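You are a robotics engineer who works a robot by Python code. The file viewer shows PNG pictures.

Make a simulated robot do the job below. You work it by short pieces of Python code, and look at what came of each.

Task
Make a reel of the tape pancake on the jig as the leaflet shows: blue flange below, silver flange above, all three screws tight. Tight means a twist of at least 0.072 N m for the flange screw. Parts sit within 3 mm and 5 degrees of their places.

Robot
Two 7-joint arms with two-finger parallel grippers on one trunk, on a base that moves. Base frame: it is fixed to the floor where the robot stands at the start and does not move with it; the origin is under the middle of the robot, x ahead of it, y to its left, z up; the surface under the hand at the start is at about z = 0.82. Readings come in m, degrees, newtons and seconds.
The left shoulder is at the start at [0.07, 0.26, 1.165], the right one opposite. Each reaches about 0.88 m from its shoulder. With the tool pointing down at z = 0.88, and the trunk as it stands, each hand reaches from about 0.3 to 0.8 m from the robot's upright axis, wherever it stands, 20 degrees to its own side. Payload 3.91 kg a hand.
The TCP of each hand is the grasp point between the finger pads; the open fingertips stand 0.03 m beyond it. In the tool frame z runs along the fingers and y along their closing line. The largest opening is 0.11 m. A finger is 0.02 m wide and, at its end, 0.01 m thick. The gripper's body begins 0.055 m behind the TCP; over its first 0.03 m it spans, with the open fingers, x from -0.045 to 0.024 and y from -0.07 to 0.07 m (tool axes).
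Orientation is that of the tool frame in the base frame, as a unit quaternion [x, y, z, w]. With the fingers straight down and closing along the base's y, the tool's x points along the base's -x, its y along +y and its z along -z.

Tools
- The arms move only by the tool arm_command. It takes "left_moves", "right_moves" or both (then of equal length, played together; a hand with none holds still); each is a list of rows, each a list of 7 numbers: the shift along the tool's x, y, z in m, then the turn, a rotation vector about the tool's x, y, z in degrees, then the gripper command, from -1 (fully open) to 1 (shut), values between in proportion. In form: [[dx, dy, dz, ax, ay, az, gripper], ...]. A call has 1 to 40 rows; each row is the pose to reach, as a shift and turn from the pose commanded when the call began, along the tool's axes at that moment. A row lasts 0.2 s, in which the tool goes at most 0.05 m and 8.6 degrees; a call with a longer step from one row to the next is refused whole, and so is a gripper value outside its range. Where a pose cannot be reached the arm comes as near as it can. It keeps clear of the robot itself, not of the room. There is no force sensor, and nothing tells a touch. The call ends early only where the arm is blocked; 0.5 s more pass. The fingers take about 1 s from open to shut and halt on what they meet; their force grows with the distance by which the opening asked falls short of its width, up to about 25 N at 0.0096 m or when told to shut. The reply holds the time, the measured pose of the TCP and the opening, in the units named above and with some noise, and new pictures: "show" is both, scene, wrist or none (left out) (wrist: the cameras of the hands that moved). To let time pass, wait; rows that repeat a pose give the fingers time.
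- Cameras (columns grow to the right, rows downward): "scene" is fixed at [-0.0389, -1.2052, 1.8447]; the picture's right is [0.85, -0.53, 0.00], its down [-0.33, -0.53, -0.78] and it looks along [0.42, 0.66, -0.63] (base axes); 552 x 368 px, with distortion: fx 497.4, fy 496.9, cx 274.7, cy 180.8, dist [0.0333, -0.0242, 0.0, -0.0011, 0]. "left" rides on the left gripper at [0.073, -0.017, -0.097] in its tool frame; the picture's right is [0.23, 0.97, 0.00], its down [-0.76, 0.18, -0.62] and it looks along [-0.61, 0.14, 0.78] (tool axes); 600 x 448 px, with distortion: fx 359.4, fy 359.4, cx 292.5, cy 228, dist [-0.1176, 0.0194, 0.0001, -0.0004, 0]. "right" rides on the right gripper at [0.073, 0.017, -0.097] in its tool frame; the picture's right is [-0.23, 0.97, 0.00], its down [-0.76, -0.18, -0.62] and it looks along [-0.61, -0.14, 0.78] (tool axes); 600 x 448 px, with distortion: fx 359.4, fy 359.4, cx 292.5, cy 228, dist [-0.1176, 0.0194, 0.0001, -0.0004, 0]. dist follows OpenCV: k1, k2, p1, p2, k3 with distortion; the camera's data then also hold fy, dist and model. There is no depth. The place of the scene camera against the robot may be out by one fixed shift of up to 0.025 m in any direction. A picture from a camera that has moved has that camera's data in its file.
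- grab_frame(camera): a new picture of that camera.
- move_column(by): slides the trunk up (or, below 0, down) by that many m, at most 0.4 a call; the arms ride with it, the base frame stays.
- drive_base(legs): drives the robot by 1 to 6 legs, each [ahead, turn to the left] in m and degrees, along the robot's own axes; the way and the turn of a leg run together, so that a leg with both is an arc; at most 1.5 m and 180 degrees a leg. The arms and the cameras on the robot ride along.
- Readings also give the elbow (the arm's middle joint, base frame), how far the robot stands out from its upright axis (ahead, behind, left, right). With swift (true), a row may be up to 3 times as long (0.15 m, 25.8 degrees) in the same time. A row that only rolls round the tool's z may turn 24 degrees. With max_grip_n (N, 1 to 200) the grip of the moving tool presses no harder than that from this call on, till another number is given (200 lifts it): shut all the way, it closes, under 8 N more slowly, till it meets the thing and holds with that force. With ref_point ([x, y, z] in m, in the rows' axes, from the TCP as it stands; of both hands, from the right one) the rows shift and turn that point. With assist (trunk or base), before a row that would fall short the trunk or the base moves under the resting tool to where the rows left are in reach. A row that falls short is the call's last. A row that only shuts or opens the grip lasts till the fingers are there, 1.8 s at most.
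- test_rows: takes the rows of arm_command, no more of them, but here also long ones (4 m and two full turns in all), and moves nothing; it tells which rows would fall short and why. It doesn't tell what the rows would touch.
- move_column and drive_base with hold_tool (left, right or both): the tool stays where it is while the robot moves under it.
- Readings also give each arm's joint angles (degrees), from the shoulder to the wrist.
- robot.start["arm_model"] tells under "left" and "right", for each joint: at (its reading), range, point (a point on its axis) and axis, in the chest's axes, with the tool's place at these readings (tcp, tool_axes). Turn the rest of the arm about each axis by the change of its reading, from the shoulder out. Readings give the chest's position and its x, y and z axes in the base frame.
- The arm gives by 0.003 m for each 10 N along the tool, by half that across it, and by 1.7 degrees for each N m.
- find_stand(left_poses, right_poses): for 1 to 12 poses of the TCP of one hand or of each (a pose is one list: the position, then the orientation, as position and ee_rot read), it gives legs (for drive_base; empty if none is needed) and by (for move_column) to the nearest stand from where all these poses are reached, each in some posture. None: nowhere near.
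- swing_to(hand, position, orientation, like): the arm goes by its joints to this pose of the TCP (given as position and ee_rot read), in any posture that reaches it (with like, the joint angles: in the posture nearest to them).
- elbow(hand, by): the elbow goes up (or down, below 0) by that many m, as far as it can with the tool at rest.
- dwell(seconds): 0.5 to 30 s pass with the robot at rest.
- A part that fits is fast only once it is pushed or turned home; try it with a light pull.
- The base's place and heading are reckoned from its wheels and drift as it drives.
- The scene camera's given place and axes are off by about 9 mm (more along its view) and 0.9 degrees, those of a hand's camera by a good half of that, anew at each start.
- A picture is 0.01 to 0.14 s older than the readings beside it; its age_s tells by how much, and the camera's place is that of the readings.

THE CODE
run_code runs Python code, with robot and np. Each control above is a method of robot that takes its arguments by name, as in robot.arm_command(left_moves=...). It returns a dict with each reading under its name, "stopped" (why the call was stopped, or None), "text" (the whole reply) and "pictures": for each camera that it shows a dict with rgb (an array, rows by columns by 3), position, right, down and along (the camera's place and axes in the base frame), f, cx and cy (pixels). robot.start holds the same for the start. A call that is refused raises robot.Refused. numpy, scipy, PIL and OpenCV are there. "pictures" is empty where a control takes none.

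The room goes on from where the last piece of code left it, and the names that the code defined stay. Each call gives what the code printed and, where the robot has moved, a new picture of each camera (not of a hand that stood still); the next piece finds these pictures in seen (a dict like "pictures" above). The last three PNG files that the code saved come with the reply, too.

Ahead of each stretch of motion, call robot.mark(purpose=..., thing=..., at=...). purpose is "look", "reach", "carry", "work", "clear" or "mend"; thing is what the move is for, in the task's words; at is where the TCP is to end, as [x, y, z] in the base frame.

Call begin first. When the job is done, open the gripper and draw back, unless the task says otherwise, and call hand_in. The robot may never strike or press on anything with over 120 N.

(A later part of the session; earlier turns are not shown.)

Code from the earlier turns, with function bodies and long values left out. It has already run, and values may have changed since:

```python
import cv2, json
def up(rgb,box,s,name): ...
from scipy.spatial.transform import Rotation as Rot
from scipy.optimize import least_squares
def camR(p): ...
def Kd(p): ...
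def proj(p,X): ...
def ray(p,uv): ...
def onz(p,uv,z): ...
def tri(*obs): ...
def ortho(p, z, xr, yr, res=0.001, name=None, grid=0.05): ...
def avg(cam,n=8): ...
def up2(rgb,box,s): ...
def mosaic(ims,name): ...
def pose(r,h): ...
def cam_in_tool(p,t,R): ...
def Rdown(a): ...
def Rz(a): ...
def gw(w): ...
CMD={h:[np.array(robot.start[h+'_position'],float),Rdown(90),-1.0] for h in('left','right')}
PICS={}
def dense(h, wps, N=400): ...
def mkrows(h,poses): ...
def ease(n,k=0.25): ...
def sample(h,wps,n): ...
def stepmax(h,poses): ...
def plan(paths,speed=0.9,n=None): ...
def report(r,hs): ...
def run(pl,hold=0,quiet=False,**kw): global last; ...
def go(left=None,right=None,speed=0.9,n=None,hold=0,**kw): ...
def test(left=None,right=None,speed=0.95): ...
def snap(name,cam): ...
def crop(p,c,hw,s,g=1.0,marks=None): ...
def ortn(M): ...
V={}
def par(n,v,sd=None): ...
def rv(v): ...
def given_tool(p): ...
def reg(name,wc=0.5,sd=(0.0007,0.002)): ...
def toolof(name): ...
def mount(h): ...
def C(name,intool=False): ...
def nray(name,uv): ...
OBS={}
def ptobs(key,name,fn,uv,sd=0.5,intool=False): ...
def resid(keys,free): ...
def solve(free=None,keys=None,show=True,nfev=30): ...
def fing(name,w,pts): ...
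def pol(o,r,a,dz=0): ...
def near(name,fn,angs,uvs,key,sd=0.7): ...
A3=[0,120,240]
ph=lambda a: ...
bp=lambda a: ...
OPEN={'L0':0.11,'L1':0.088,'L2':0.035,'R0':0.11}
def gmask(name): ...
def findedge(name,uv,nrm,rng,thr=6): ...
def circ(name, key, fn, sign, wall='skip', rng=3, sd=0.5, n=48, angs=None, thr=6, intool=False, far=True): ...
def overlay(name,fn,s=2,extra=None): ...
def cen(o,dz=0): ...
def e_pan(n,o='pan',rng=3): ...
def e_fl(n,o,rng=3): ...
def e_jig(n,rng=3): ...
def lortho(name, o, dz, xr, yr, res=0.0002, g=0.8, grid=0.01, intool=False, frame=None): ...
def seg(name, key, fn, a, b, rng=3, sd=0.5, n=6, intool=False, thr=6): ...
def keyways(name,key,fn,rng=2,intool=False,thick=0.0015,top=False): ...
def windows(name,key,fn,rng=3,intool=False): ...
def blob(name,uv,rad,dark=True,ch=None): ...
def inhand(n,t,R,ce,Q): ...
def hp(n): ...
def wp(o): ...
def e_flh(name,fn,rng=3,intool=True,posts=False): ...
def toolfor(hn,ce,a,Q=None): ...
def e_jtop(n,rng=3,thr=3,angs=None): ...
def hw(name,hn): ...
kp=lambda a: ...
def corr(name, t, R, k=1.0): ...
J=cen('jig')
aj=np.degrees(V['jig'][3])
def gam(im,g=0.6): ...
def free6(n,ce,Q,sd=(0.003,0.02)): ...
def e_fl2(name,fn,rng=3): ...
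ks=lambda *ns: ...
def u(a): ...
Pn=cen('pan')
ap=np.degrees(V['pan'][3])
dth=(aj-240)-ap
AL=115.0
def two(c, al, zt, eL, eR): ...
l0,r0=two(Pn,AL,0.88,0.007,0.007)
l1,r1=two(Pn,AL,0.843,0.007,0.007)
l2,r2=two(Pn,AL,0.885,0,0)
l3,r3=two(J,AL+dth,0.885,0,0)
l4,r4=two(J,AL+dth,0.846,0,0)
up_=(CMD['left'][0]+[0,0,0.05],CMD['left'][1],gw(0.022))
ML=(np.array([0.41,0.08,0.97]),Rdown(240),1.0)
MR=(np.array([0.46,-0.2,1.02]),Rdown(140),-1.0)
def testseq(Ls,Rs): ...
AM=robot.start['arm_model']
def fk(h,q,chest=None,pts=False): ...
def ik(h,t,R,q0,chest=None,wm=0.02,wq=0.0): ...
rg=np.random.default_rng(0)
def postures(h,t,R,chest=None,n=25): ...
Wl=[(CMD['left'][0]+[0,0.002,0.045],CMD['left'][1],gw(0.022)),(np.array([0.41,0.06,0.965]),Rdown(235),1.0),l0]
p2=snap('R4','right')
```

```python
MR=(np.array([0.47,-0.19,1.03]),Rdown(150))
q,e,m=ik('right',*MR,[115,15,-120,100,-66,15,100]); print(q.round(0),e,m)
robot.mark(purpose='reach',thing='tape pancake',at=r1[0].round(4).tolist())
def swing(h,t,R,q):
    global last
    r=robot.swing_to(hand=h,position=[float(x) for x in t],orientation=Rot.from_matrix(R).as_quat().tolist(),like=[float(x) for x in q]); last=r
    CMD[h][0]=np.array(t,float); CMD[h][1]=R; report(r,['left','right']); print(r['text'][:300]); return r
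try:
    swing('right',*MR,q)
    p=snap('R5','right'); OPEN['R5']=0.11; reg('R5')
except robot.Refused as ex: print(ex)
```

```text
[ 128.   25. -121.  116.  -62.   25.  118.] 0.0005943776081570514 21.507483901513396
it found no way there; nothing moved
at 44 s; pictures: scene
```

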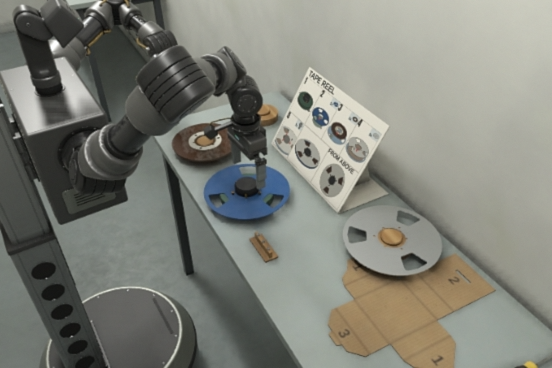

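```python
qn=np.array(last['right_joint angles']); print(qn)
def swingdev(h,q0,q1):
    T=np.array([fk(h,q0+(q1-q0)*s)[0] for s in np.linspace(0,1,21)]); a,b=T[0],T[-1]; d=b-a
    s=np.clip((T-a)@d/(d@d+1e-9),0,1); return np.linalg.norm(T-a-s[:,None]*d,axis=1).max(),min(a[2],b[2])-T[:,2].min(),T
print(swingdev('right',qn,q)[:2]); print(swingdev('right',qn,q)[2][::2].round(2))
res=[]
for x in(0.36,0.45):
  for y in(-0.35,-0.45,-0.55,-0.65):
    for z in(0.97,1.05,1.15):
        for q0 in([100,50,-105,120,-80,10,110],[135,55,-135,120,-55,25,110]):
            qq,e,m=ik('right',np.array([x,y,z]),Rdown(140),q0,wq=0.002)
            if e<0.5:
                d=swingdev('right',qn,qq); res.append((round(d[0],3),round(d[1],3),x,y,z,qq.round(0),round(m)))
for r_ in sorted(res,key=lambda r:r[0])[:14]: print(r_)
```

```text
[-19.5 140.6  30.3 127.7 -57.6  35.7 161.1]
(np.float64(0.11757015681552746), np.float64(0.03774885440196574))
[[ 0.4  -0.35  1.11]
 [ 0.38 -0.42  1.11]
 [ 0.36 -0.45  1.09]
 [ 0.37 -0.45  1.05]
 [ 0.38 -0.41  1.02]
 [ 0.41 -0.35  1.  ]
 [ 0.42 -0.28  0.99]
 [ 0.43 -0.21  0.99]
 [ 0.44 -0.17  1.  ]
 [ 0.45 -0.16  1.01]
 [ 0.47 -0.19  1.03]]
(np.float64(0.081), np.float64(0.063), 0.36, -0.45, 1.05, array([ 156.,   65., -142.,  129.,  -84.,   25.,   94.]), 0)
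(np.float64(0.087), np.float64(0.065), 0.36, -0.45, 1.05, array([ 158.,   63., -146.,  129.,  -81.,   25.,   94.]), 1)
(np.float64(0.115), np.float64(0.083), 0.45, -0.65, 0.97, array([ 132.,   65., -146.,   75.,  -78.,   20.,   44.]), 1)
(np.float64(0.118), np.float64(0.071), 0.45, -0.65, 0.97, array([ 127.,   67., -135.,   74.,  -84.,   16.,   42.]), 0)
(np.float64(0.121), np.float64(0.034), 0.36, -0.45, 0.97, array([ 144.,   68., -143.,  131.,  -77.,   12.,   96.]), 4)
(np.float64(0.123), np.float64(0.103), 0.45, -0.55, 1.05, array([ 145.,   60., -145.,   94.,  -84.,   24.,   63.]), 0)
(np.float64(0.125), np.float64(0.046), 0.36, -0.35, 1.05, array([ 144.,   54., -126.,  139.,  -75.,   27.,  119.]), 5)
(np.float64(0.125), np.float64(0.03), 0.36, -0.45, 0.97, array([ 137.,   71., -133.,  131.,  -83.,   12.,   95.]), 1)
(np.float64(0.125), np.float64(0.064), 0.45, -0.55, 0.97, array([ 136.,   63., -146.,   98.,  -75.,   17.,   67.]), 1)
(np.float64(0.125), np.float64(0.105), 0.45, -0.55, 1.05, array([ 145.,   59., -147.,   94.,  -83.,   25.,   64.]), 0)
(np.float64(0.127), np.float64(0.087), 0.45, -0.45, 1.05, array([ 145.,   53., -144.,  110.,  -74.,   26.,   86.]), 3)
(np.float64(0.129), np.float64(0.044), 0.36, -0.35, 1.05, array([ 134.,   57., -111.,  139.,  -84.,   28.,  119.]), 0)
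(np.float64(0.13), np.float64(0.054), 0.36, -0.35, 1.15, array([ 158.,   49., -127.,  130.,  -80.,   43.,  111.]), 4)
(np.float64(0.132), np.float64(0.053), 0.36, -0.35, 1.15, array([ 155.,   51., -121.,  130.,  -84.,   43.,  110.]), 0)
at 44 s; pictures: none, as the robot has not moved
```

```python
res=[]
for x,y,z,a in[(0.47,-0.19,0.98,150),(0.47,-0.19,0.96,150),(0.50,-0.10,0.97,170),(0.52,-0.03,0.95,190),(0.541,0.04,0.93,205),(0.44,-0.22,0.97,150),(0.42,-0.25,0.97,140)]:
    for q0 in([100,20,-100,100,-80,10,100],[135,10,-140,100,-45,25,100]):
        qq,e,m=ik('right',np.array([x,y,z]),Rdown(a),q0,wq=0.004,wm=0.01)
        d=swingdev('right',qn,qq); res.append(((x,y,z,a),qq)); print(round(e,2),round(d[0],3),round(d[1],3),x,y,z,a,qq.round(0),round(m),d[2][:,0].max().round(2),d[2][:,0].min().round(2))
```

```text
0.0 0.142 0.031 0.47 -0.19 0.98 150 [ 110.   29. -102.  116.  -80.   14.  117.] 4 0.47 0.36
0.0 0.122 0.022 0.47 -0.19 0.98 150 [ 126.   22. -129.  118.  -55.   19.  120.] 18 0.47 0.37
0.0 0.145 0.023 0.47 -0.19 0.96 150 [ 110.   28. -108.  116.  -75.   12.  117.] 9 0.47 0.36
0.0 0.122 0.021 0.47 -0.19 0.96 150 [ 127.   19. -136.  118.  -46.   17.  122.] 11 0.47 0.37
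0.0 0.151 0.035 0.5 -0.1 0.97 170 [ 106.   15. -100.  102.  -81.   14.   97.] 3 0.5 0.38
0.0 0.117 0.018 0.5 -0.1 0.97 170 [ 124.    7. -131.  106.  -47.   24.  106.] 16 0.5 0.38
0.0 0.176 0.043 0.52 -0.03 0.95 190 [101.   4. -98.  87. -84.  11.  73.] 0 0.52 0.39
0.0 0.137 0.016 0.52 -0.03 0.95 190 [ 118.   -2. -125.   93.  -52.   26.   85.] 21 0.52 0.39
0.0 0.204 0.054 0.541 0.04 0.93 205 [ 101.   -9. -103.   69.  -80.   15.   53.] 4 0.54 0.4
0.0 0.166 0.024 0.541 0.04 0.93 205 [ 112.  -12. -124.   76.  -56.   30.   66.] 11 0.54 0.39
0.0 0.136 0.02 0.44 -0.22 0.97 150 [ 116.   32. -113.  125.  -71.   13.  120.] 13 0.44 0.35
0.0 0.118 0.021 0.44 -0.22 0.97 150 [ 131.   23. -139.  126.  -45.   15.  122.] 8 0.44 0.36
0.0 0.137 0.02 0.42 -0.25 0.97 140 [ 120.   37. -118.  130.  -68.   13.  130.] 14 0.42 0.35
0.0 0.125 0.021 0.42 -0.25 0.97 140 [ 131.   30. -136.  130.  -51.   13.  130.] 11 0.42 0.35
at 44 s; pictures: none, as the robot has not moved
```

```python
robot.mark(purpose='reach',thing='tape pancake',at=r1[0].round(4).tolist())
done=False
for i in(1,5,3,11,13,7):
    (x,y,z,a),qq=res[i]
    try:
        swing('right',np.array([x,y,z]),Rdown(a),qq); done=True; print('went',res[i]); break
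    except robot.Refused as ex: print(i,ex)
if done:
    p=snap('R5','right'); OPEN['R5']=0.11; reg('R5')
```

```text
1 it found no way there; nothing moved
5 it found no way there; nothing moved
3 it found no way there; nothing moved
11 it found no way there; nothing moved
13 it found no way there; nothing moved
7 it found no way there; nothing moved
at 44 s; pictures: scene
```

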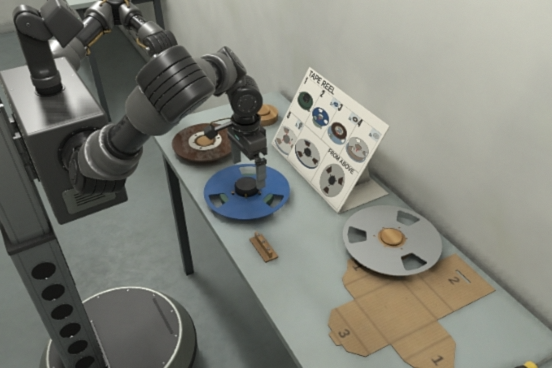

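```python
qq=res[1][1]
for s in np.linspace(0,1,11):
    q=qn+(qq-qn)*s; T,R,Pp=fk('right',q,None,True); print(q.round(0),T.round(2),'toolz',R[:,2].round(2),'elb',Pp[3].round(2),'wrist',Pp[5].round(2))
r=robot.find_stand(right_poses=[[*map(float,w[0]),*Rot.from_matrix(w[1]).as_quat().tolist()] for w in(r1,r4)],left_poses=[[*map(float,w[0]),*Rot.from_matrix(w[1]).as_quat().tolist()] for w in(l1,l4)]); print(r['text'])
for via in[(0.36,-0.5,1.0,110),(0.33,-0.55,0.97,120),(0.4,-0.6,0.97,120),(0.30,-0.45,0.95,120)]:
    print(via); testseq(None,[(np.array(via[:3]),Rdown(via[3]),-1),(np.array([0.45,-0.25,0.97]),Rdown(150),-1),r0,r1])
```

```text
[-20. 141.  30. 128. -58.  36. 161.] [ 0.4  -0.35  1.11] toolz [ 0. -0. -1.] elb [ 0.2  -0.49  1.44] wrist [ 0.4  -0.35  1.3 ]
[ -5. 129.  14. 127. -57.  34. 157.] [ 0.38 -0.42  1.11] toolz [ 0.11  0.14 -0.98] elb [ 0.12 -0.55  1.41] wrist [ 0.36 -0.44  1.29]
[ 10. 117.  -1. 126. -57.  32. 153.] [ 0.37 -0.45  1.08] toolz [ 0.2   0.31 -0.93] elb [ 0.07 -0.6   1.34] wrist [ 0.33 -0.51  1.26]
[ 24. 105. -17. 125. -57.  31. 149.] [ 0.37 -0.45  1.04] toolz [ 0.24  0.48 -0.84] elb [ 0.06 -0.63  1.26] wrist [ 0.32 -0.54  1.2 ]
[ 39.  93. -33. 124. -56.  29. 145.] [ 0.39 -0.4   1.  ] toolz [ 0.22  0.63 -0.74] elb [ 0.09 -0.64  1.19] wrist [ 0.34 -0.52  1.14]
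[ 53.  81. -49. 123. -56.  27. 141.] [ 0.41 -0.33  0.97] toolz [ 0.14  0.74 -0.66] elb [ 0.15 -0.63  1.13] wrist [ 0.38 -0.47  1.1 ]
[ 68.  69. -65. 122. -56.  26. 137.] [ 0.42 -0.26  0.97] toolz [ 0.    0.77 -0.64] elb [ 0.22 -0.6   1.12] wrist [ 0.42 -0.4   1.09]
[ 82.  58. -81. 121. -55.  24. 133.] [ 0.43 -0.19  0.96] toolz [-0.13  0.71 -0.7 ] elb [ 0.3  -0.56  1.14] wrist [ 0.45 -0.33  1.1 ]
[ 97.  46. -97. 120. -55.  22. 128.] [ 0.43 -0.15  0.96] toolz [-0.19  0.55 -0.81] elb [ 0.35 -0.51  1.2 ] wrist [ 0.46 -0.26  1.11]
[ 111.   34. -113.  119.  -55.   21.  124.] [ 0.44 -0.15  0.96] toolz [-0.15  0.3  -0.94] elb [ 0.38 -0.45  1.27] wrist [ 0.47 -0.21  1.14]
[ 126.   22. -129.  118.  -55.   19.  120.] [ 0.47 -0.19  0.98] toolz [-0.  0. -1.] elb [ 0.37 -0.38  1.36] wrist [ 0.47 -0.19  1.17]
legs: [[0.075, 0.0]]
by: 0.0
(0.36, -0.5, 1.0, 110)
right hand would fall short: row 3, 4 (row 3: joint 1, 2 at its end (1 is at the shoulder); short by 0.284 m and 50.0 degrees; another posture of the arm reaches the last pose; with assist the robot looks for a place from which the rows are in reach)
(0.33, -0.55, 0.97, 120)
right hand would fall short: row 3, 4 (row 3: joint 1, 2 at its end (1 is at the shoulder); short by 0.284 m and 50.0 degrees; another posture of the arm reaches the last pose; with assist the robot looks for a place from which the rows are in reach)
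(0.4, -0.6, 0.97, 120)
right hand would fall short: row 3, 4 (row 3: joint 1, 2 at its end (1 is at the shoulder); short by 0.284 m and 50.0 degrees; another posture of the arm reaches the last pose; with assist the robot looks for a place from which the rows are in reach)
(0.3, -0.45, 0.95, 120)
right hand would fall short: row 3, 4 (row 3: joint 1, 2 at its end (1 is at the shoulder); short by 0.284 m and 50.0 degrees; another posture of the arm reaches the last pose; with assist the robot looks for a place from which the rows are in reach)
at 44 s; pictures: scene
```

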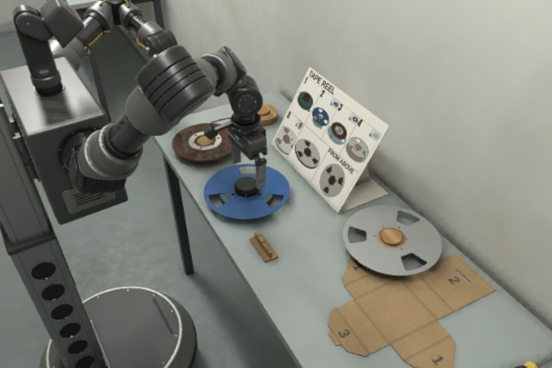

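```python
done=False
for (x,y,z,a) in[(0.48,-0.14,1.0,160),(0.50,-0.08,0.98,175),(0.52,-0.02,0.97,195),(0.47,-0.15,1.08,150),(0.541,0.03,0.96,205)]:
    t=np.array([x,y,z]); R=Rdown(a)
    try:
        r=robot.swing_to(hand='right',position=t.tolist(),orientation=Rot.from_matrix(R).as_quat().tolist()); last=r
        CMD['right'][0]=t; CMD['right'][1]=R; report(r,['left','right']); done=True; print('went',x,y,z,a); break
    except robot.Refused as ex: print(x,y,z,a,ex)
if done:
    p=snap('R5','right'); OPEN['R5']=0.11; reg('R5')
```

```text
0.48 -0.14 1.0 160 it found no way there; nothing moved
0.5 -0.08 0.98 175 it found no way there; nothing moved
0.52 -0.02 0.97 195 it found no way there; nothing moved
0.47 -0.15 1.08 150 it found no way there; nothing moved
0.541 0.03 0.96 205 it found no way there; nothing moved
at 44 s; pictures: scene
```

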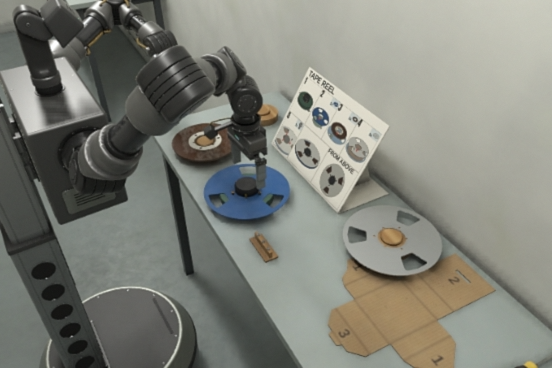

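```python
from scipy.optimize import minimize
qe,e,m=ik('right',*MR,[125,25,-121,116,-62,25,118])
lo,hi=np.array(AM['right']['range']).T
def pathcost(qm,show=False):
    c=0
    for a,b in((qn,qm),(qm,qe)):
        O=[fk('right',a+(b-a)*s,None,True) for s in np.linspace(0,1,7)]; T=np.array([o[0] for o in O]); Wz=np.array([o[2][5][2] for o in O])
        tilt=np.degrees(np.arccos([-o[1][2,2] for o in O])); d=T[-1]-T[0]; s=np.clip((T-T[0])@d/(d@d+1e-9),0,1); dev=np.linalg.norm(T-T[0]-s[:,None]*d,axis=1).max()
        sink=min(T[0,2],T[-1,2])-T[:,2].min(); sw=min(Wz[0],Wz[-1])-Wz.min()
        c+=(tilt.max()/30)**2+(dev/0.08)**2+(sink/0.015)**2+(sw/0.02)**2+(np.abs(b-a).max()/90)**2+(max(0,1.03-T[:,2].min())/0.02)**2+(np.linalg.norm(d)/0.3)**2
        if show: print('tilt',tilt.max().round(0),'dev',dev.round(3),'sink',sink.round(3),sw.round(3),'travel',np.abs(b-a).max().round(0),T.round(2).tolist())
    return c
s=minimize(pathcost,(qn+qe)/2,bounds=list(zip(lo+8,hi-8)),method='Powell',options={'maxfev':1500}); qm=s.x; print(qm.round(0),qe.round(0)); pathcost(qm,True); print(fk('right',qm))
```

```text
[ 66.  99. -27. 136. -76.  30.  75.] [ 129.   24. -123.  117.  -61.   25.  119.]
tilt 35.0 dev 0.04 sink 0.0 0.0 travel 86.0 [[0.4, -0.35, 1.11], [0.38, -0.4, 1.13], [0.35, -0.44, 1.14], [0.33, -0.46, 1.14], [0.33, -0.46, 1.13], [0.33, -0.45, 1.12], [0.34, -0.43, 1.11]]
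tilt 40.0 dev 0.031 sink 0.0 0.008 travel 96.0 [[0.34, -0.43, 1.11], [0.38, -0.37, 1.09], [0.41, -0.3, 1.07], [0.43, -0.24, 1.06], [0.43, -0.19, 1.04], [0.45, -0.18, 1.03], [0.47, -0.19, 1.03]]
(array([ 0.34238736, -0.43122405,  1.11173536]), array([[-0.26028825, -0.86183348,  0.43530803],
       [-0.8125924 ,  0.43903486,  0.38333013],
       [-0.52148213, -0.25395167, -0.81459495]]))
at 44 s; pictures: none, as the robot has not moved
```

```python
robot.mark(purpose='reach',thing='tape pancake',at=r1[0].round(4).tolist())
try:
    swing('right',*fk('right',qm),qm)
    qa=np.array(last['right_joint angles'])
    if np.abs(qa-qm).max()<25:
        swing('right',*MR,qe)
        p=snap('R5','right'); OPEN['R5']=0.11; reg('R5')
except robot.Refused as ex: print(ex)
```

```text
left pos [0.4358 0.2656 0.9097] err mm [-0.2 -0.1 -0.3] rot err [ 0.25 -0.06 -0.04] open 0.0001 q [109.0, 39.2, -116.1, 125.1, -70.6, 4.2, 18.3] elb [0.3678, 0.4773, 1.2527]
right pos [ 0.3419 -0.4305  1.1119] err mm [-0.5  0.7  0.2] rot err [ 0.01  0.09 -0.1 ] open 0.1099 q [63.1, 99.8, -24.2, 135.9, -75.2, 29.9, 75.6] elb [0.0353, -0.6352, 1.2137]
t 47.4 stopped None chest [0.0005, 0.0007, 1.1645]
t: 47.4
left_position: [0.4358, 0.2656, 0.9097]
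left_ee_rot: [0.976, 0.216, 0.001, -0.002]
left_opening: 0.0001
left_joint angles: [109.0, 39.2, -116.1, 125.1, -70.6, 4.2, 18.3]
left_elbow: [0.3678, 0.4773, 1.2527]
right_position: [0.3419, -0.4305, 1.1119]
right_ee_rot: [-0.527, 0.793, 0.041, 0.301]
left pos [0.4358 0.2657 0.9097] err mm [-0.2 -0.  -0.3] rot err [ 0.25 -0.06 -0.04] open 0.0001 q [108.9, 39.1, -116.1, 125.1, -70.6, 4.0, 18.3] elb [0.3688, 0.4796, 1.2537]
right pos [ 0.4709 -0.1912  1.0296] err mm [ 0.9 -1.2 -0.4] rot err [ 0.02 -0.26  0.26] open 0.1099 q [128.5, 24.7, -121.0, 116.6, -62.6, 25.0, 118.2] elb [0.3588, -0.3949, 1.3726]
t 50.6 stopped None chest [0.0, -0.001, 1.1645]
t: 50.6
left_position: [0.4358, 0.2657, 0.9097]
left_ee_rot: [0.976, 0.216, 0.001, -0.002]
left_opening: 0.0001
left_joint angles: [108.9, 39.1, -116.1, 125.1, -70.6, 4.0, 18.3]
left_elbow: [0.3688, 0.4796, 1.2537]
right_position: [0.4709, -0.1912, 1.0296]
right_ee_rot: [-0.502, 0.865, -0.001, 0.002
at 51 s; pictures: scene, right
```

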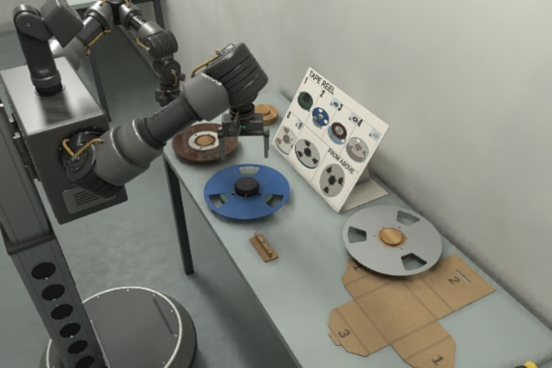

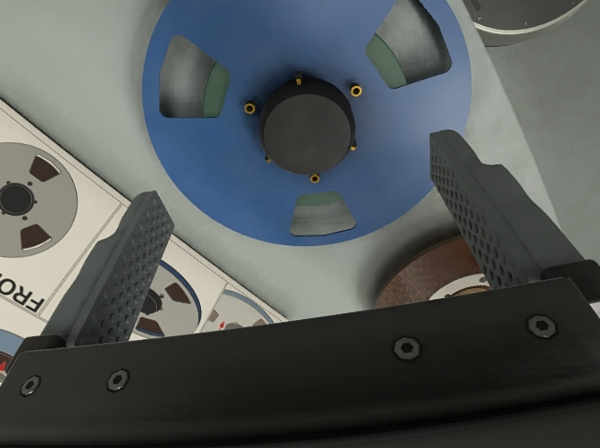

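```python
robot.mark(purpose='reach',thing='tape pancake',at=r1[0].round(4).tolist())
Wr=[(np.array([0.52,-0.02,0.955]),Rdown(192),-1.0),r0]
test(right=Wr); go(right=Wr)
p=snap('R6','right'); OPEN['R6']=0.11; reg('R6')
# global refit
for k in list(OBS):
    if k[0] in('L9','R3','L7'): del OBS[k]
par('bl',[*cen('jig',0.003),V['jig'][3]]); par('tf',0.002,0.0005)
def e_fl3(name,fn,rng=3,posts=True):
    circ(name,'h_out',lambda:(fn()[0],V['Rf'][0],fn()[1]),1,0.002,rng,n=90); windows(name,'h_w',fn,rng)
    if posts:
        c=C(name)
        for a in A3:
            f=lambda a=a:fn()[0]+fn()[1]@Rz(a)@[V['rs'][0],0,V['post'][0]]; X=f(); uv=proj(c,X); rad=359*0.0036/np.linalg.norm(X-c['position'])
            if (name,a) in NOPOST or uv.min()<8 or uv[0]>592 or uv[1]>440 or gmask(name)[int(uv[1]),int(uv[0])]: continue
            ptobs((name,'post',a),name,f,blob(name,uv,rad*1.9,False,np.array([1,0.3,-1.])),0.5)
NOPOST={('L9',120),('L9',240),('R4',120),('R4',240)}
for n in('L9',): reg(n,0.0,(0.001,0.003))
act=[n for n in V if n not in('blue2','d_L4','d_L7','d_L8','d_R2','d_R3','m_scene','tf')]
for rng in(5,2.5):
    e_pan('L10',rng=rng); keyways('L10','pk',lambda:wp('pan'),top=True); e_pan('R6',rng=rng); e_pan('R5',rng=rng)
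    for n in('R4','R5','L9'): e_fl3(n,lambda:wp('bl'),rng)
    e_jtop('L9',rng,angs=np.arange(100,260,6)); circ('R5','jt',lambda:(cen('jig',V['ht'][1]),V['ht'][0]),1,'top',rng,thr=3,far=False); circ('R4','jt',lambda:(cen('jig',V['ht'][1]),V['ht'][0]),1,'top',rng,thr=3,far=False)
    solve(act,show=rng==2.5,nfev=5)
overlay('R5','a.png'); overlay('R6','b.png'); overlay('L10','c.png');
```

```text
9 every row is in reach
right pos [0.5408 0.0398 0.9118] err mm [-0.3 -0.6  1.8] rot err [ 0.06  0.1  -0.09] open 0.1099 q [109.5, -12.5, -124.8, 75.3, -55.8, 28.0, 65.6] elb [0.4166, -0.1534, 1.27]
t 53.1 stopped None chest [0.0001, -0.0009, 1.164]
rms 0.68 1545
  m_left [-7.3 -7.4 -2.8  6.6 -7.9  4. ] +- [0.2 0.2 1.  1.2 1.3 1.1]
  m_right [-0.1  2.1  4.4  4.1  5.6  4.1] +- [0.3 0.3 1.  1.6 1.7 1.6]
  fing [ 9.6 30.1] +- [0.1 0.9]
  d_L0 [-0.5  0.2  0.5 -0.3  0.3 -1.4] +- [0.5 0.5 0.5 1.3 1.4 1.2]
  d_L1 [-0.  -0.5 -0.  -1.7 -1.  -0.7] +- [0.4 0.4 0.4 1.5 1.5 1.1]
  d_L2 [-0.2  0.2  0.3  1.1 -0.7  0.7] +- [0.3 0.4 0.3 1.4 1.1 1. ]
  d_R0 [-0.1  0.3 -0.2 -0.1  0.6  0.3] +- [0.5 0.5 0.6 1.6 1.7 1.8]
  pan [ 491.6  146.6  854.8 -232.6] +- [0.3 0.3 1.  2. ]
  blue [ 765.6  215.5  847.8 3519.8] +- [0.4 0.4 1.  1.7]
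  rs [47.2] +- [0.1]
  post [8.] +- [0.1]
  Rf [132.9] +- [0.1]
  Rh [37.9] +- [0.]
  Rho [57.2] +- [0.1]
  Rt [115.] +- [0.2]
  dzt [-1.5] +- [0.3]
  jig [ 488.4 -153.4  841.5 3085.8] +- [0.4 0.3 1.2 8.4]
  Rb [84.7] +- [0.2]
  hub [36.9 22. ] +- [0.1 0.5]
  d_L3 [ 0.1 -0.4  0.2 -6.   2.   1.1] +- [0.3 0.4 0.3 1.5 1.4 1.4]
  d_L5 [ 0.2 -0.5 -0.3  0.1 -0.4  0.8] +- [0.6 0.5 0.5 2.  1.9 1.8]
  rp [3.9] +- [0.]
  hb [ -0.5   0.4   0.4 -10.8  -2.1  -0.9] +- [0.2 0.1 1.  2.  2.1 1.4]
  d_L6 [ 1.6  0.2 -0.3  1.7  0.6  1.1] +- [0.4 0.4 0.5 1.7 1.7 1.7]
  d_R1 [ 0.9  0.9 -0.7 -0.1 -0.  -1.7] +- [0.5 0.5 0.5 1.6 1.7 1.7]
  ht [33.  28.3] +- [0.1 0.4]
  key [39.9 17.9] +- [0.3 0.7]
  d_L9 [-0.8 -0.5  1.3  1.  -2.6  1.2] +- [0.4 0.4 0.6 2.7 2.5 2.3]
  d_L10 [0.1 0.9 0.  0.9 1.3 0.8] +- [0.4 0.4 0.4 1.5 1.7 1.6]
  d_R4 [-0.5  0.3  0.1  1.5  1.  -0.5] +- [0.5 0.4 0.5 1.5 1.6 1.5]
  d_R5 [-0.9 -0.8  0.   1.4 -1.2  0.9] +- [0.4 0.4 0.5 1.5 1.5 1.6]
  d_R6 [-0.1 -0.3 -0.2 -0.3 -0.   0.2] +- [0.4 0.5 0.6 2.  2.  1.9]
  bl [ 488.3 -153.1  844.7 3085.3] +- [0.4 0.4 1.1 2.2]
at 53 s; pictures: scene, right, a.png, b.png, c.png
```

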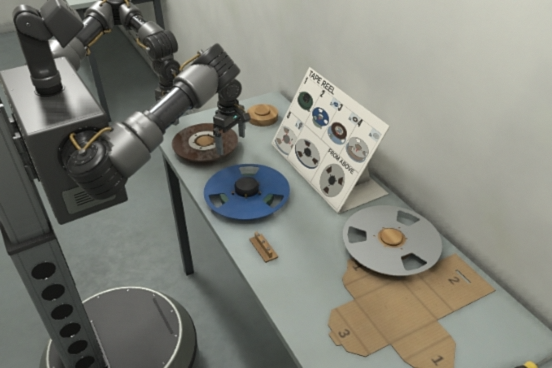

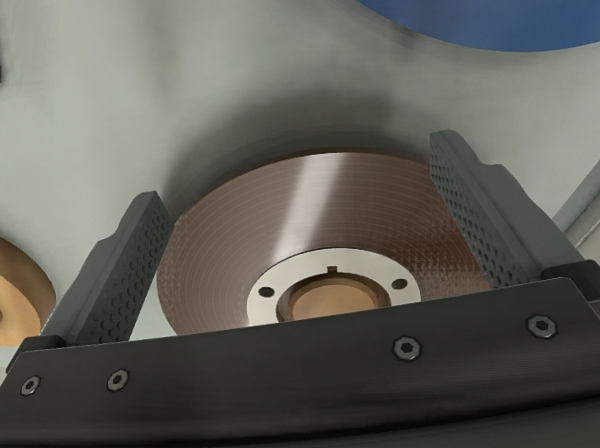

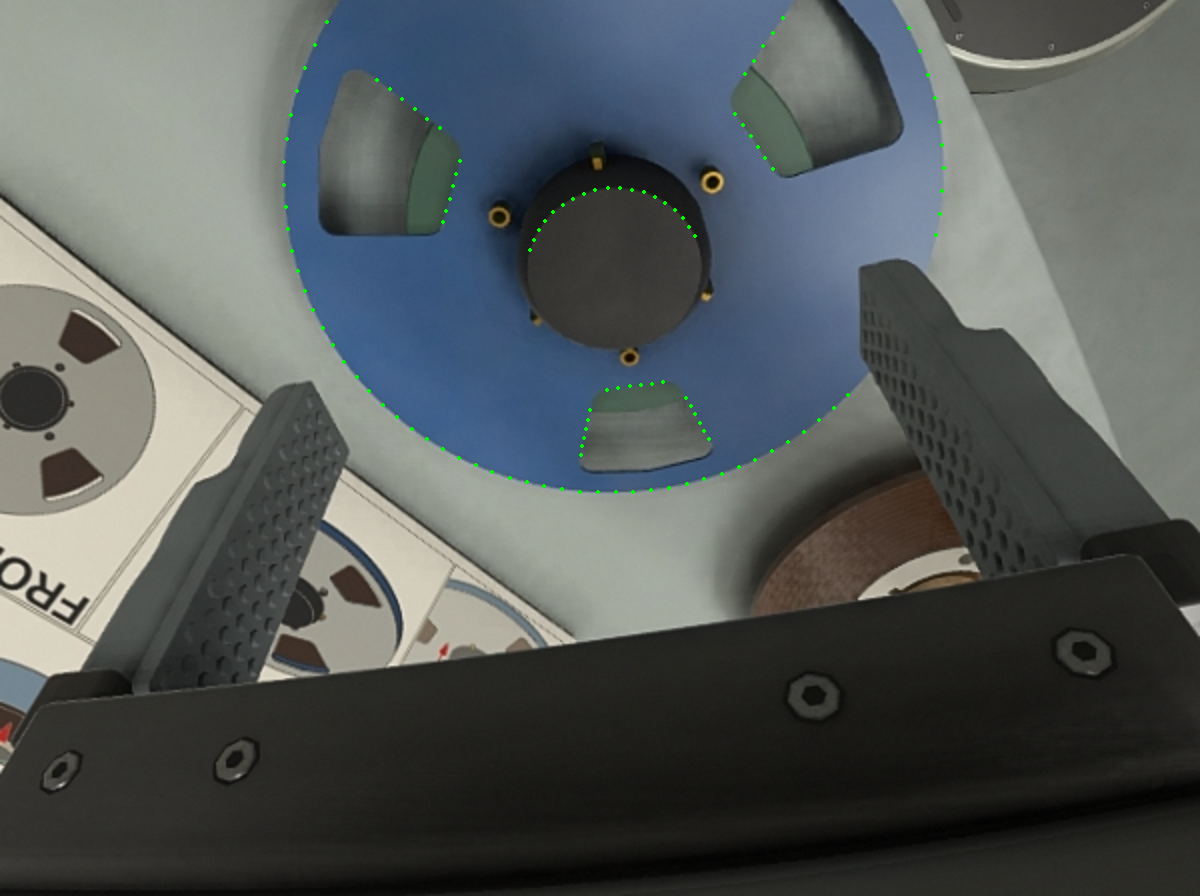

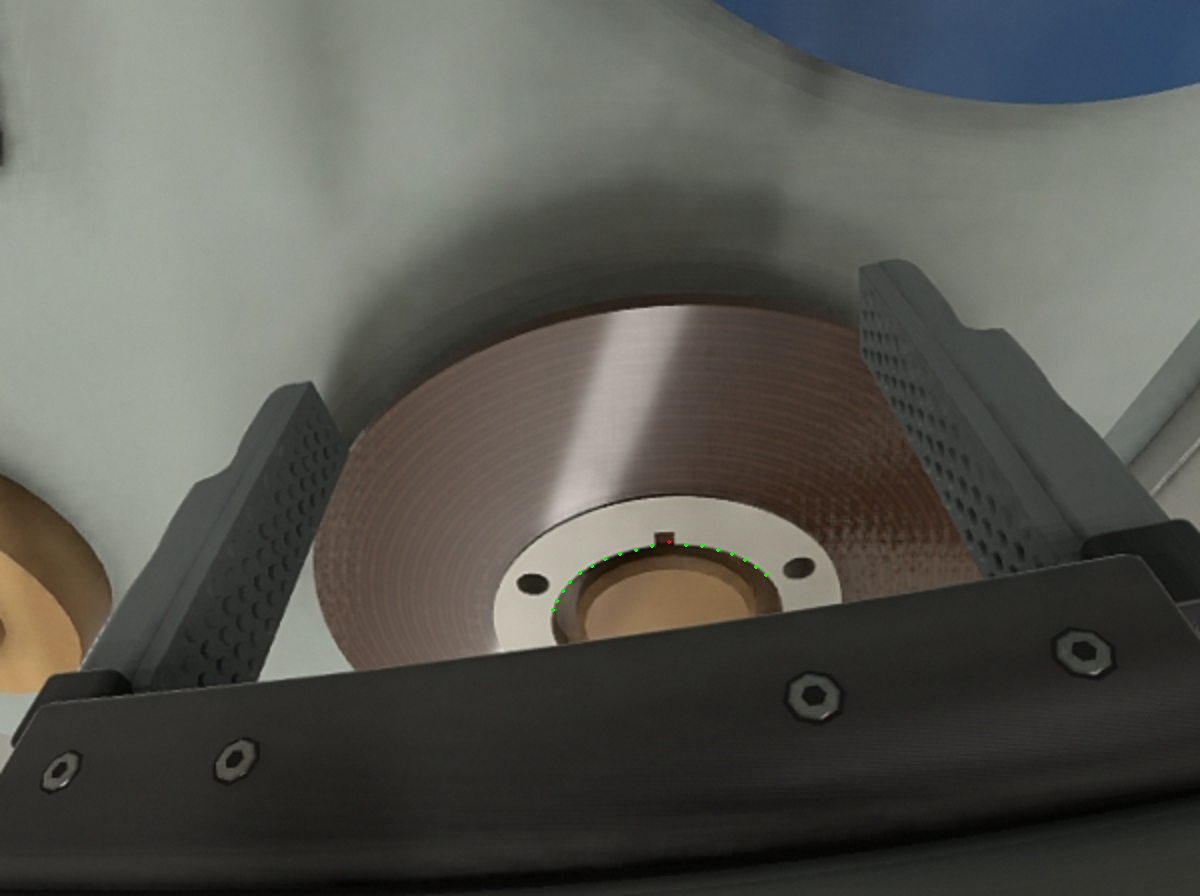

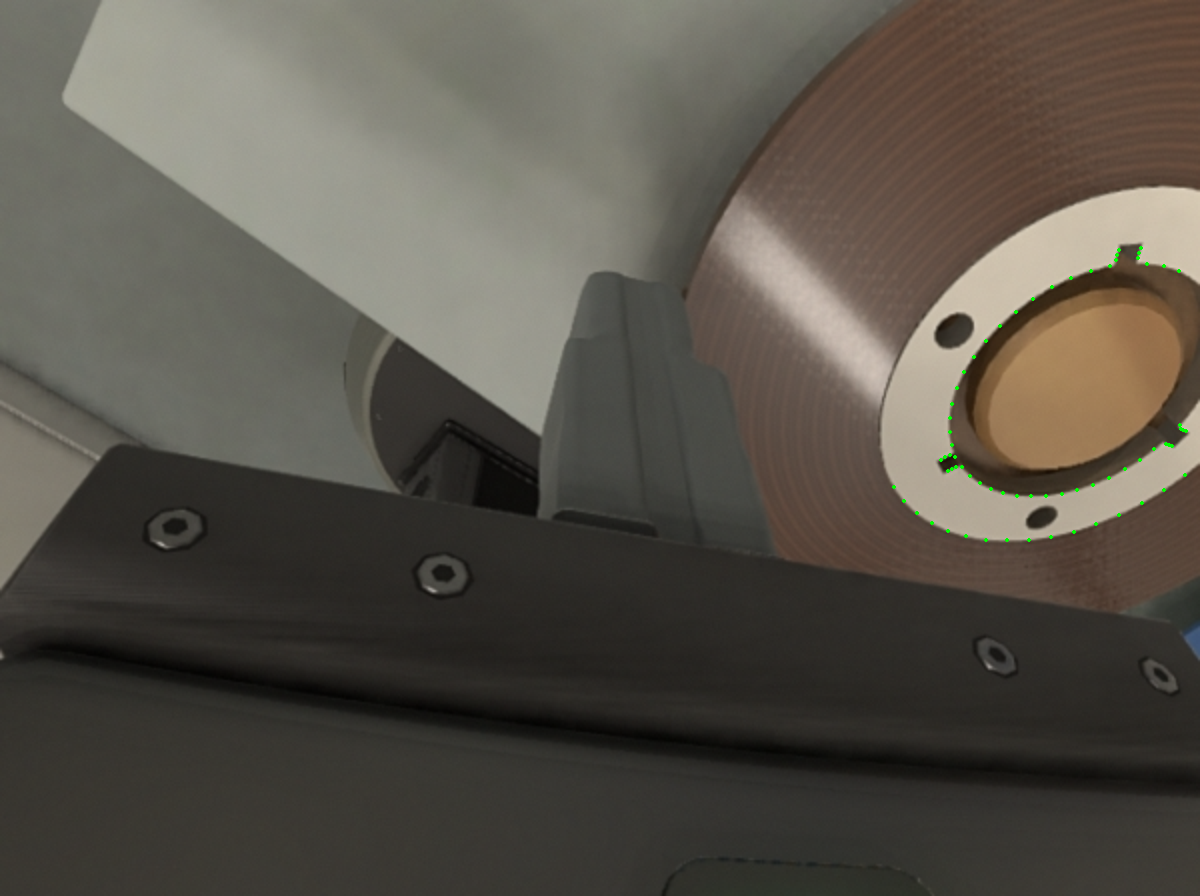

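```python
# tape thickness
c=C('R6'); X=[]
for x in(280,310,340,370):
    col=PICS['R6']['rgb'][140:165,x].astype(int); 
g1=onz(c,(330,146.5),V['pan'][2]-0.0078); g2=onz(c,(330,152.3),V['pan'][2]-0.0015)
print(np.linalg.norm((g1-cen('pan'))[:2]),np.linalg.norm((g2-cen('pan'))[:2]))
Pn=cen('pan'); ap=np.degrees(V['pan'][3]); aj=np.degrees(V['bl'][3]); J=cen('bl'); dth=(aj-240)-ap; print(dth)
OFF={'left':PICS['L10']['cmd'][0]-toolof('L10')[0],'right':PICS['R6']['cmd'][0]-toolof('R6')[0]}; print(OFF)
def two(c,al,zt,eL,eR):
    c=np.array([c[0],c[1],zt+0.03])
    return ((c+u(al)*(0.115+0.0093+eL)+OFF['left']*0.6,Rdown(al+180),1.0),(c-u(al)*(0.101+0.0096+eR)+OFF['right']*0.6,Rdown(al+90),-1.0))
def both(seq,**kw):
    P=[two(*s) for s in seq]; return run({'left':[p[0] for p in P],'right':[p[1] for p in P]},**kw)
ZT=0.8437
robot.mark(purpose='reach',thing='tape pancake',at=two(Pn,AL,ZT,0,0)[1][0].round(4).tolist())
both([(Pn,AL,z,e,e) for z,e in((0.872,0.007),(0.858,0.007),(0.847,0.006),(ZT,0.004),(ZT,0.002),(ZT,0.0),(ZT,-0.0018),(ZT,-0.0033))])
p=snap('L11','left'); OPEN['L11']=0.0; reg('L11',0,(0.001,0.003)); p=snap('R7','right'); OPEN['R7']=0.11; reg('R7',0,(0.001,0.003))
```

```text
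0.1144272390858264 0.11460838579452125
-49.896994337069216
{'left': array([-0.00050289, -0.00117096,  0.00070161]), 'right': array([-0.00064417,  0.00020527, -0.00025178])}
left pos [0.4397 0.2581 0.8732] err mm [-0.5  2.5 -0.9] rot err [0.29 0.3  0.07] open 0.0001 q [103.4, 37.2, -117.0, 122.3, -68.9, -0.6, 17.5] elb [0.3781, 0.4674, 1.2277]
right pos [0.5377 0.0464 0.8745] err mm [ 1.1 -3.1  1. ] rot err [-0.41 -0.01 -0.19] open 0.1099 q [104.2, -13.8, -124.5, 72.7, -57.4, 23.7, 64.4] elb [0.4287, -0.1443, 1.2387]
t 55.2 stopped None chest [-0.0001, -0.0006, 1.1661]
at 55 s; pictures: scene, right, left
```

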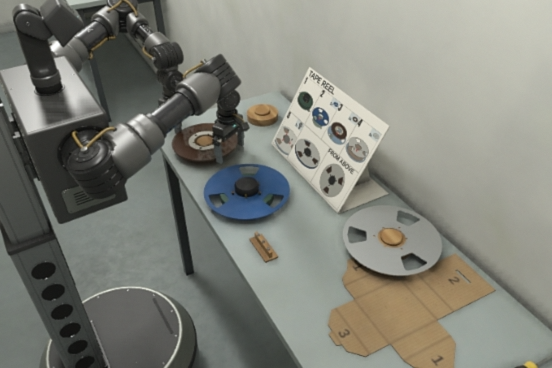

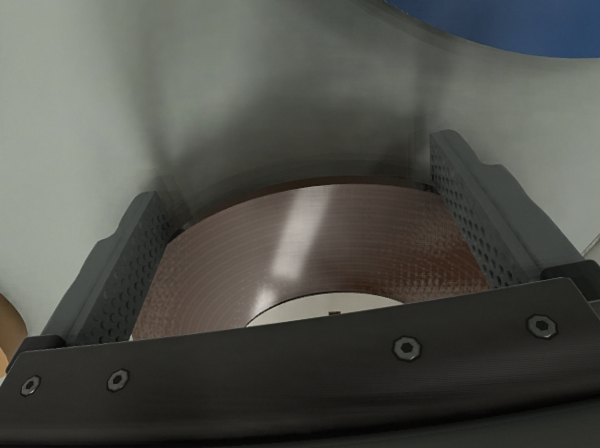

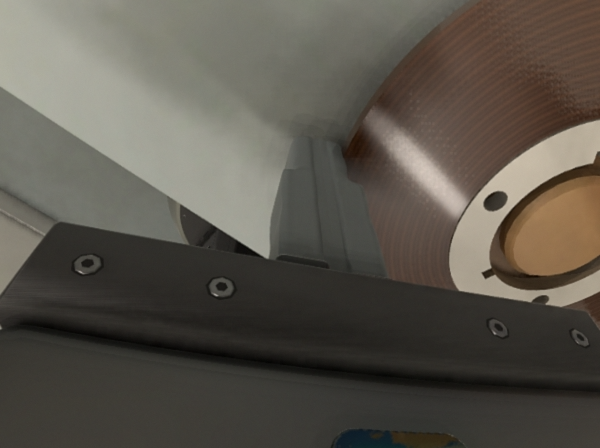

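```python
E=-0.0033
robot.mark(purpose='carry',thing='tape pancake',at=two(J,AL+dth,0.846,E,E)[1][0].round(4).tolist())
both([(Pn,AL,ZT+dz,E,E) for dz in(0.003,0.009,0.016,0.02)])
p=snap('L12','left'); OPEN['L12']=0.0; reg('L12',0,(0.001,0.003)); p=snap('R8','right'); OPEN['R8']=0.11; reg('R8',0,(0.001,0.003))
mosaic([up2(PICS['L11']['rgb'],(300,80,600,320),2),up2(PICS['L12']['rgb'],(300,80,600,320),2)],'a.png')
mosaic([up2(PICS['R7']['rgb'],(150,120,480,340),2),up2(PICS['R8']['rgb'],(150,120,480,340),2)],'b.png')
```

```text
left pos [0.4383 0.2582 0.8924] err mm [-1.9  2.6 -1.7] rot err [0.29 0.3  0.07] open 0.0001 q [105.6, 37.6, -115.9, 123.4, -70.2, 1.8, 18.3] elb [0.3745, 0.4675, 1.2375]
right pos [0.5377 0.0467 0.892 ] err mm [ 1.1 -2.8 -1.5] rot err [-0.32 -0.07 -0.19] open 0.1099 q [106.1, -13.4, -123.2, 73.6, -58.5, 24.8, 64.4] elb [0.4235, -0.1455, 1.2524]
t 56.4 stopped None chest [0.0003, -0.0005, 1.1661]
at 56 s; pictures: scene, right, left, a.png, b.png
```

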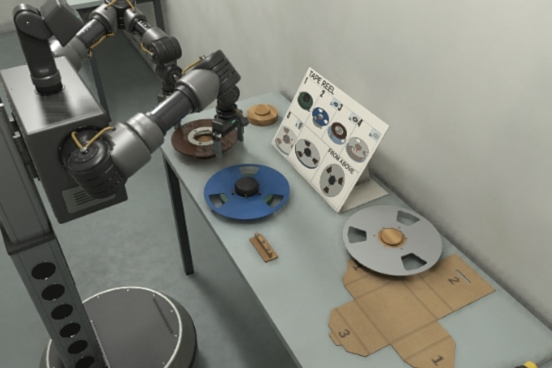

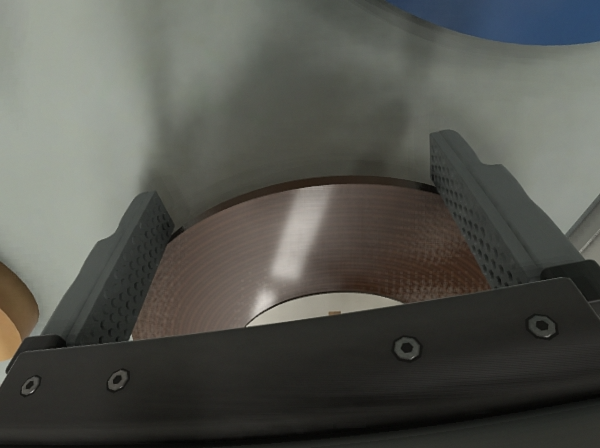

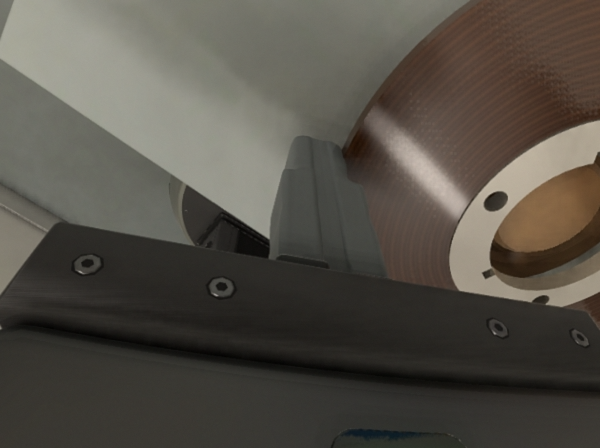

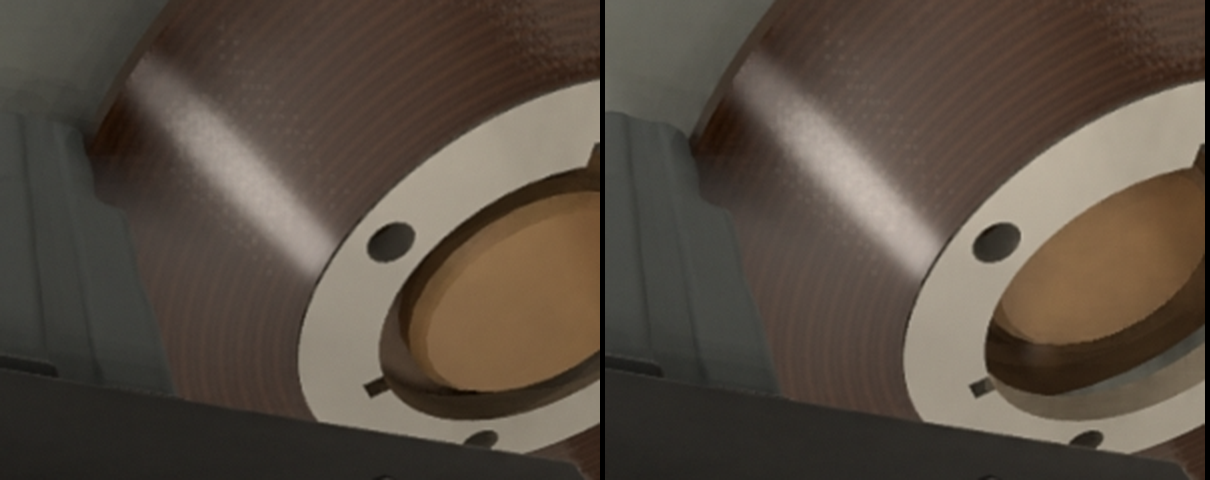

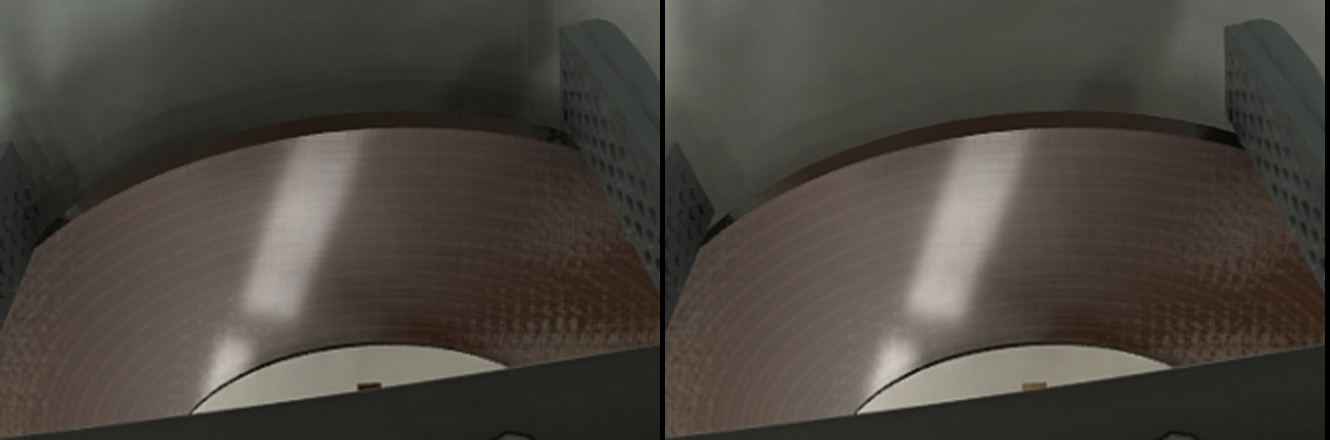

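```python
n=26; seq=[]
for i in range(1,n+1):
    t=i/n; s=t*t*(3-2*t)
    z=np.interp(t,[0,0.08,0.2,0.8,0.92,1],[ZT+0.02,0.874,0.886,0.886,0.881,0.878])
    seq.append((Pn+(J-Pn)*s,AL+dth*s,z,E,E))
P=[two(*s) for s in seq]; testseq([p[0] for p in P],[p[1] for p in P])
both(seq)
p=snap('L13','left'); OPEN['L13']=0.0; reg('L13',0,(0.001,0.003)); p=snap('R9','right'); OPEN['R9']=0.11; reg('R9',0,(0.001,0.003))
gam(up2(PICS['L13']['rgb'],(400,100,600,320),5)).save('a.png')
```

```text
every row is in reach
left pos [ 0.5414 -0.0403  0.9067] err mm [ 2.4  3.7 -1.7] rot err [ 0.78 -0.17  0.08] open 0.0001 q [105.5, -11.5, -117.7, 72.7, -65.2, 23.1, -29.3] elb [0.4281, 0.1573, 1.2463]
right pos [ 0.4419 -0.2529  0.9059] err mm [-0.9 -2.6 -1.9] rot err [-0.63  0.14 -0.27] open 0.1099 q [111.4, 35.1, -121.1, 123.5, -66.0, 4.9, 109.7] elb [0.3792, -0.4544, 1.2651]
t 62.0 stopped None chest [0.0019, -0.0006, 1.1637]
at 62 s; pictures: scene, right, left, a.png
```

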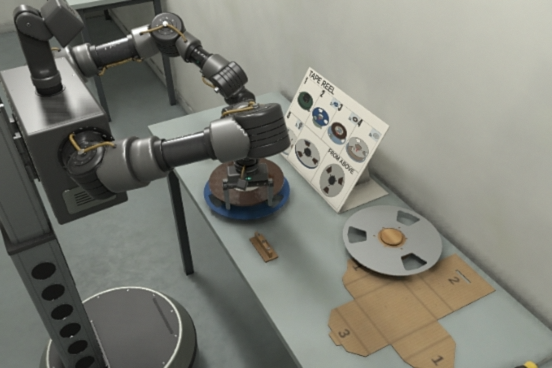

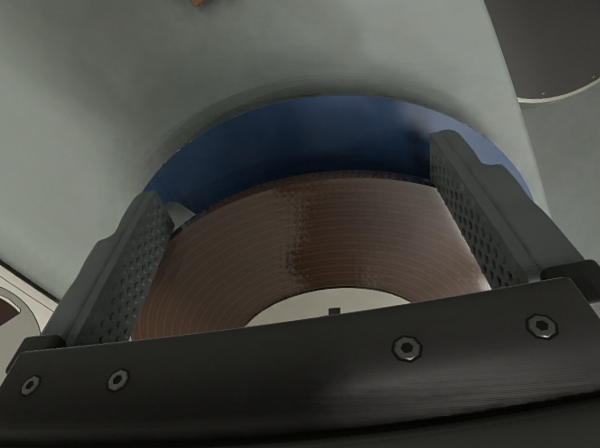

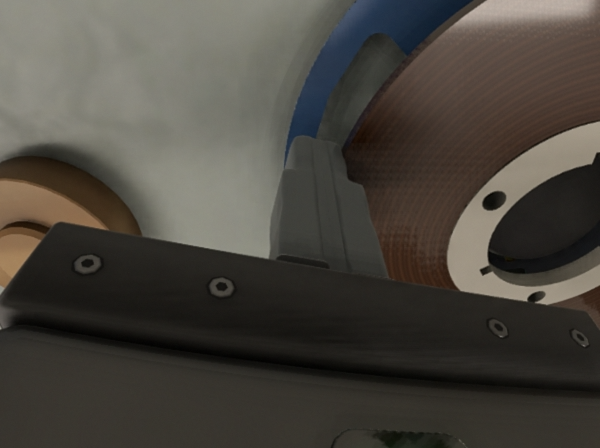

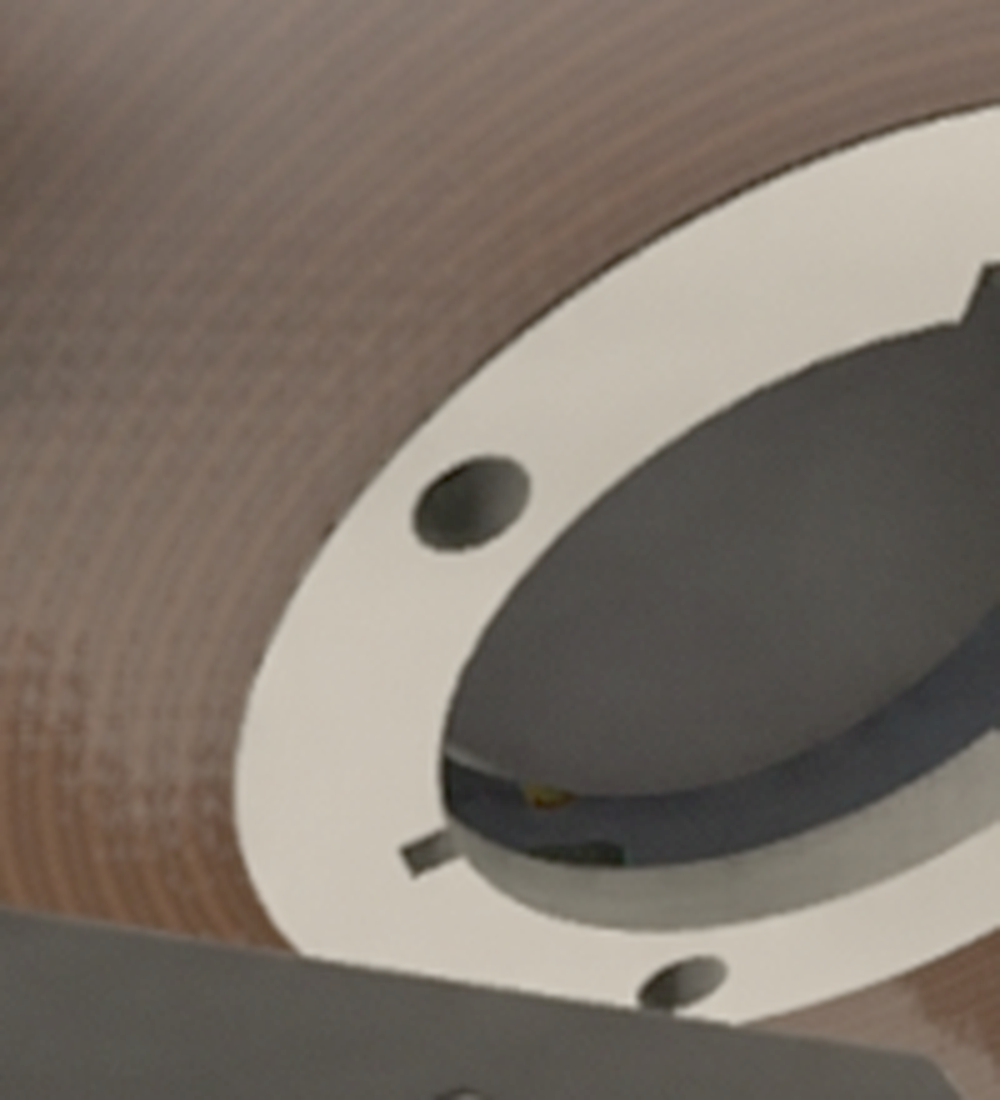

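```python
def e_pan6(n,fn,rng=3):
    circ(n,'ph_in',lambda:(fn()[0],V['Rh'][0],fn()[1]),-1,'top',rng,n=72,thr=15); circ(n,'ph_out',lambda:(fn()[0],V['Rho'][0],fn()[1]),1,'top',rng,n=72,thr=15)
    circ(n,'pt',lambda:(fn()[0]+fn()[1][:,2]*V['dzt'][0],V['Rt'][0],fn()[1]),1,0.00635,rng,n=90)
    keyways(n,'pk',fn,min(rng,3),top=True)
    for a in A3: circ(n,('hole',a),lambda a=a:(fn()[0]+fn()[1]@Rz(a)@[V['rs'][0],0,0],0.0048,fn()[1]),-1,'top',min(rng,3),n=12,thr=15)
free6('pan2',[J[0],J[1],0.8548+0.878-ZT-0.0018],Rz(aj),(0.004,0.03))
def rimobs(n,angs,rng): circ(n,'bl_out',lambda:(cen('bl'),V['Rf'][0]),1,0.002,rng,angs=angs)
for rng in(6,4,2.5):
    for n in('L13','R9'): e_pan6(n,lambda:hp('pan2'),rng)
    rimobs('L13',np.arange(10,75,2),rng); rimobs('R9',np.arange(170,310,3),rng)
    circ('L13','jt',lambda:(cen('jig',V['ht'][1]),V['ht'][0]),1,'top',rng,thr=3,angs=np.arange(150,230,5))
    solve(['pan2','d_L13','d_R9'],ks('L13','R9'),show=rng==2.5)
ce,Q=hp('pan2'); print((ce-J)*1000,Rot.from_matrix(Q@Rz(aj).T).as_rotvec(degrees=True))
overlay('L13','a.png',2,proj(C('L13'),[kp(60),kp(180),kp(300)])); overlay('R9','b.png');
```

```text
rms 0.58 174
  pan2 [ -0.    0.2  -0.4  -5.8 -34.7  -4.9] +- [0.2 0.2 0.2 3.3 3.3 4.1]
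  d_L13 [ 0.   1.1  0.9 -3.2  3.2 -0.5] +- [0.4 0.2 0.4 2.2 2.6 2.8]
  d_R9 [-0.7 -0.9 -0.8  2.9 -2.5  0.3] +- [0.3 0.2 0.3 2.4 2.6 2.8]
[-0.02767653  0.15118973 42.16379203] [-0.33342078 -1.98954829 -0.28225337]
at 62 s; pictures: a.png, b.png
```

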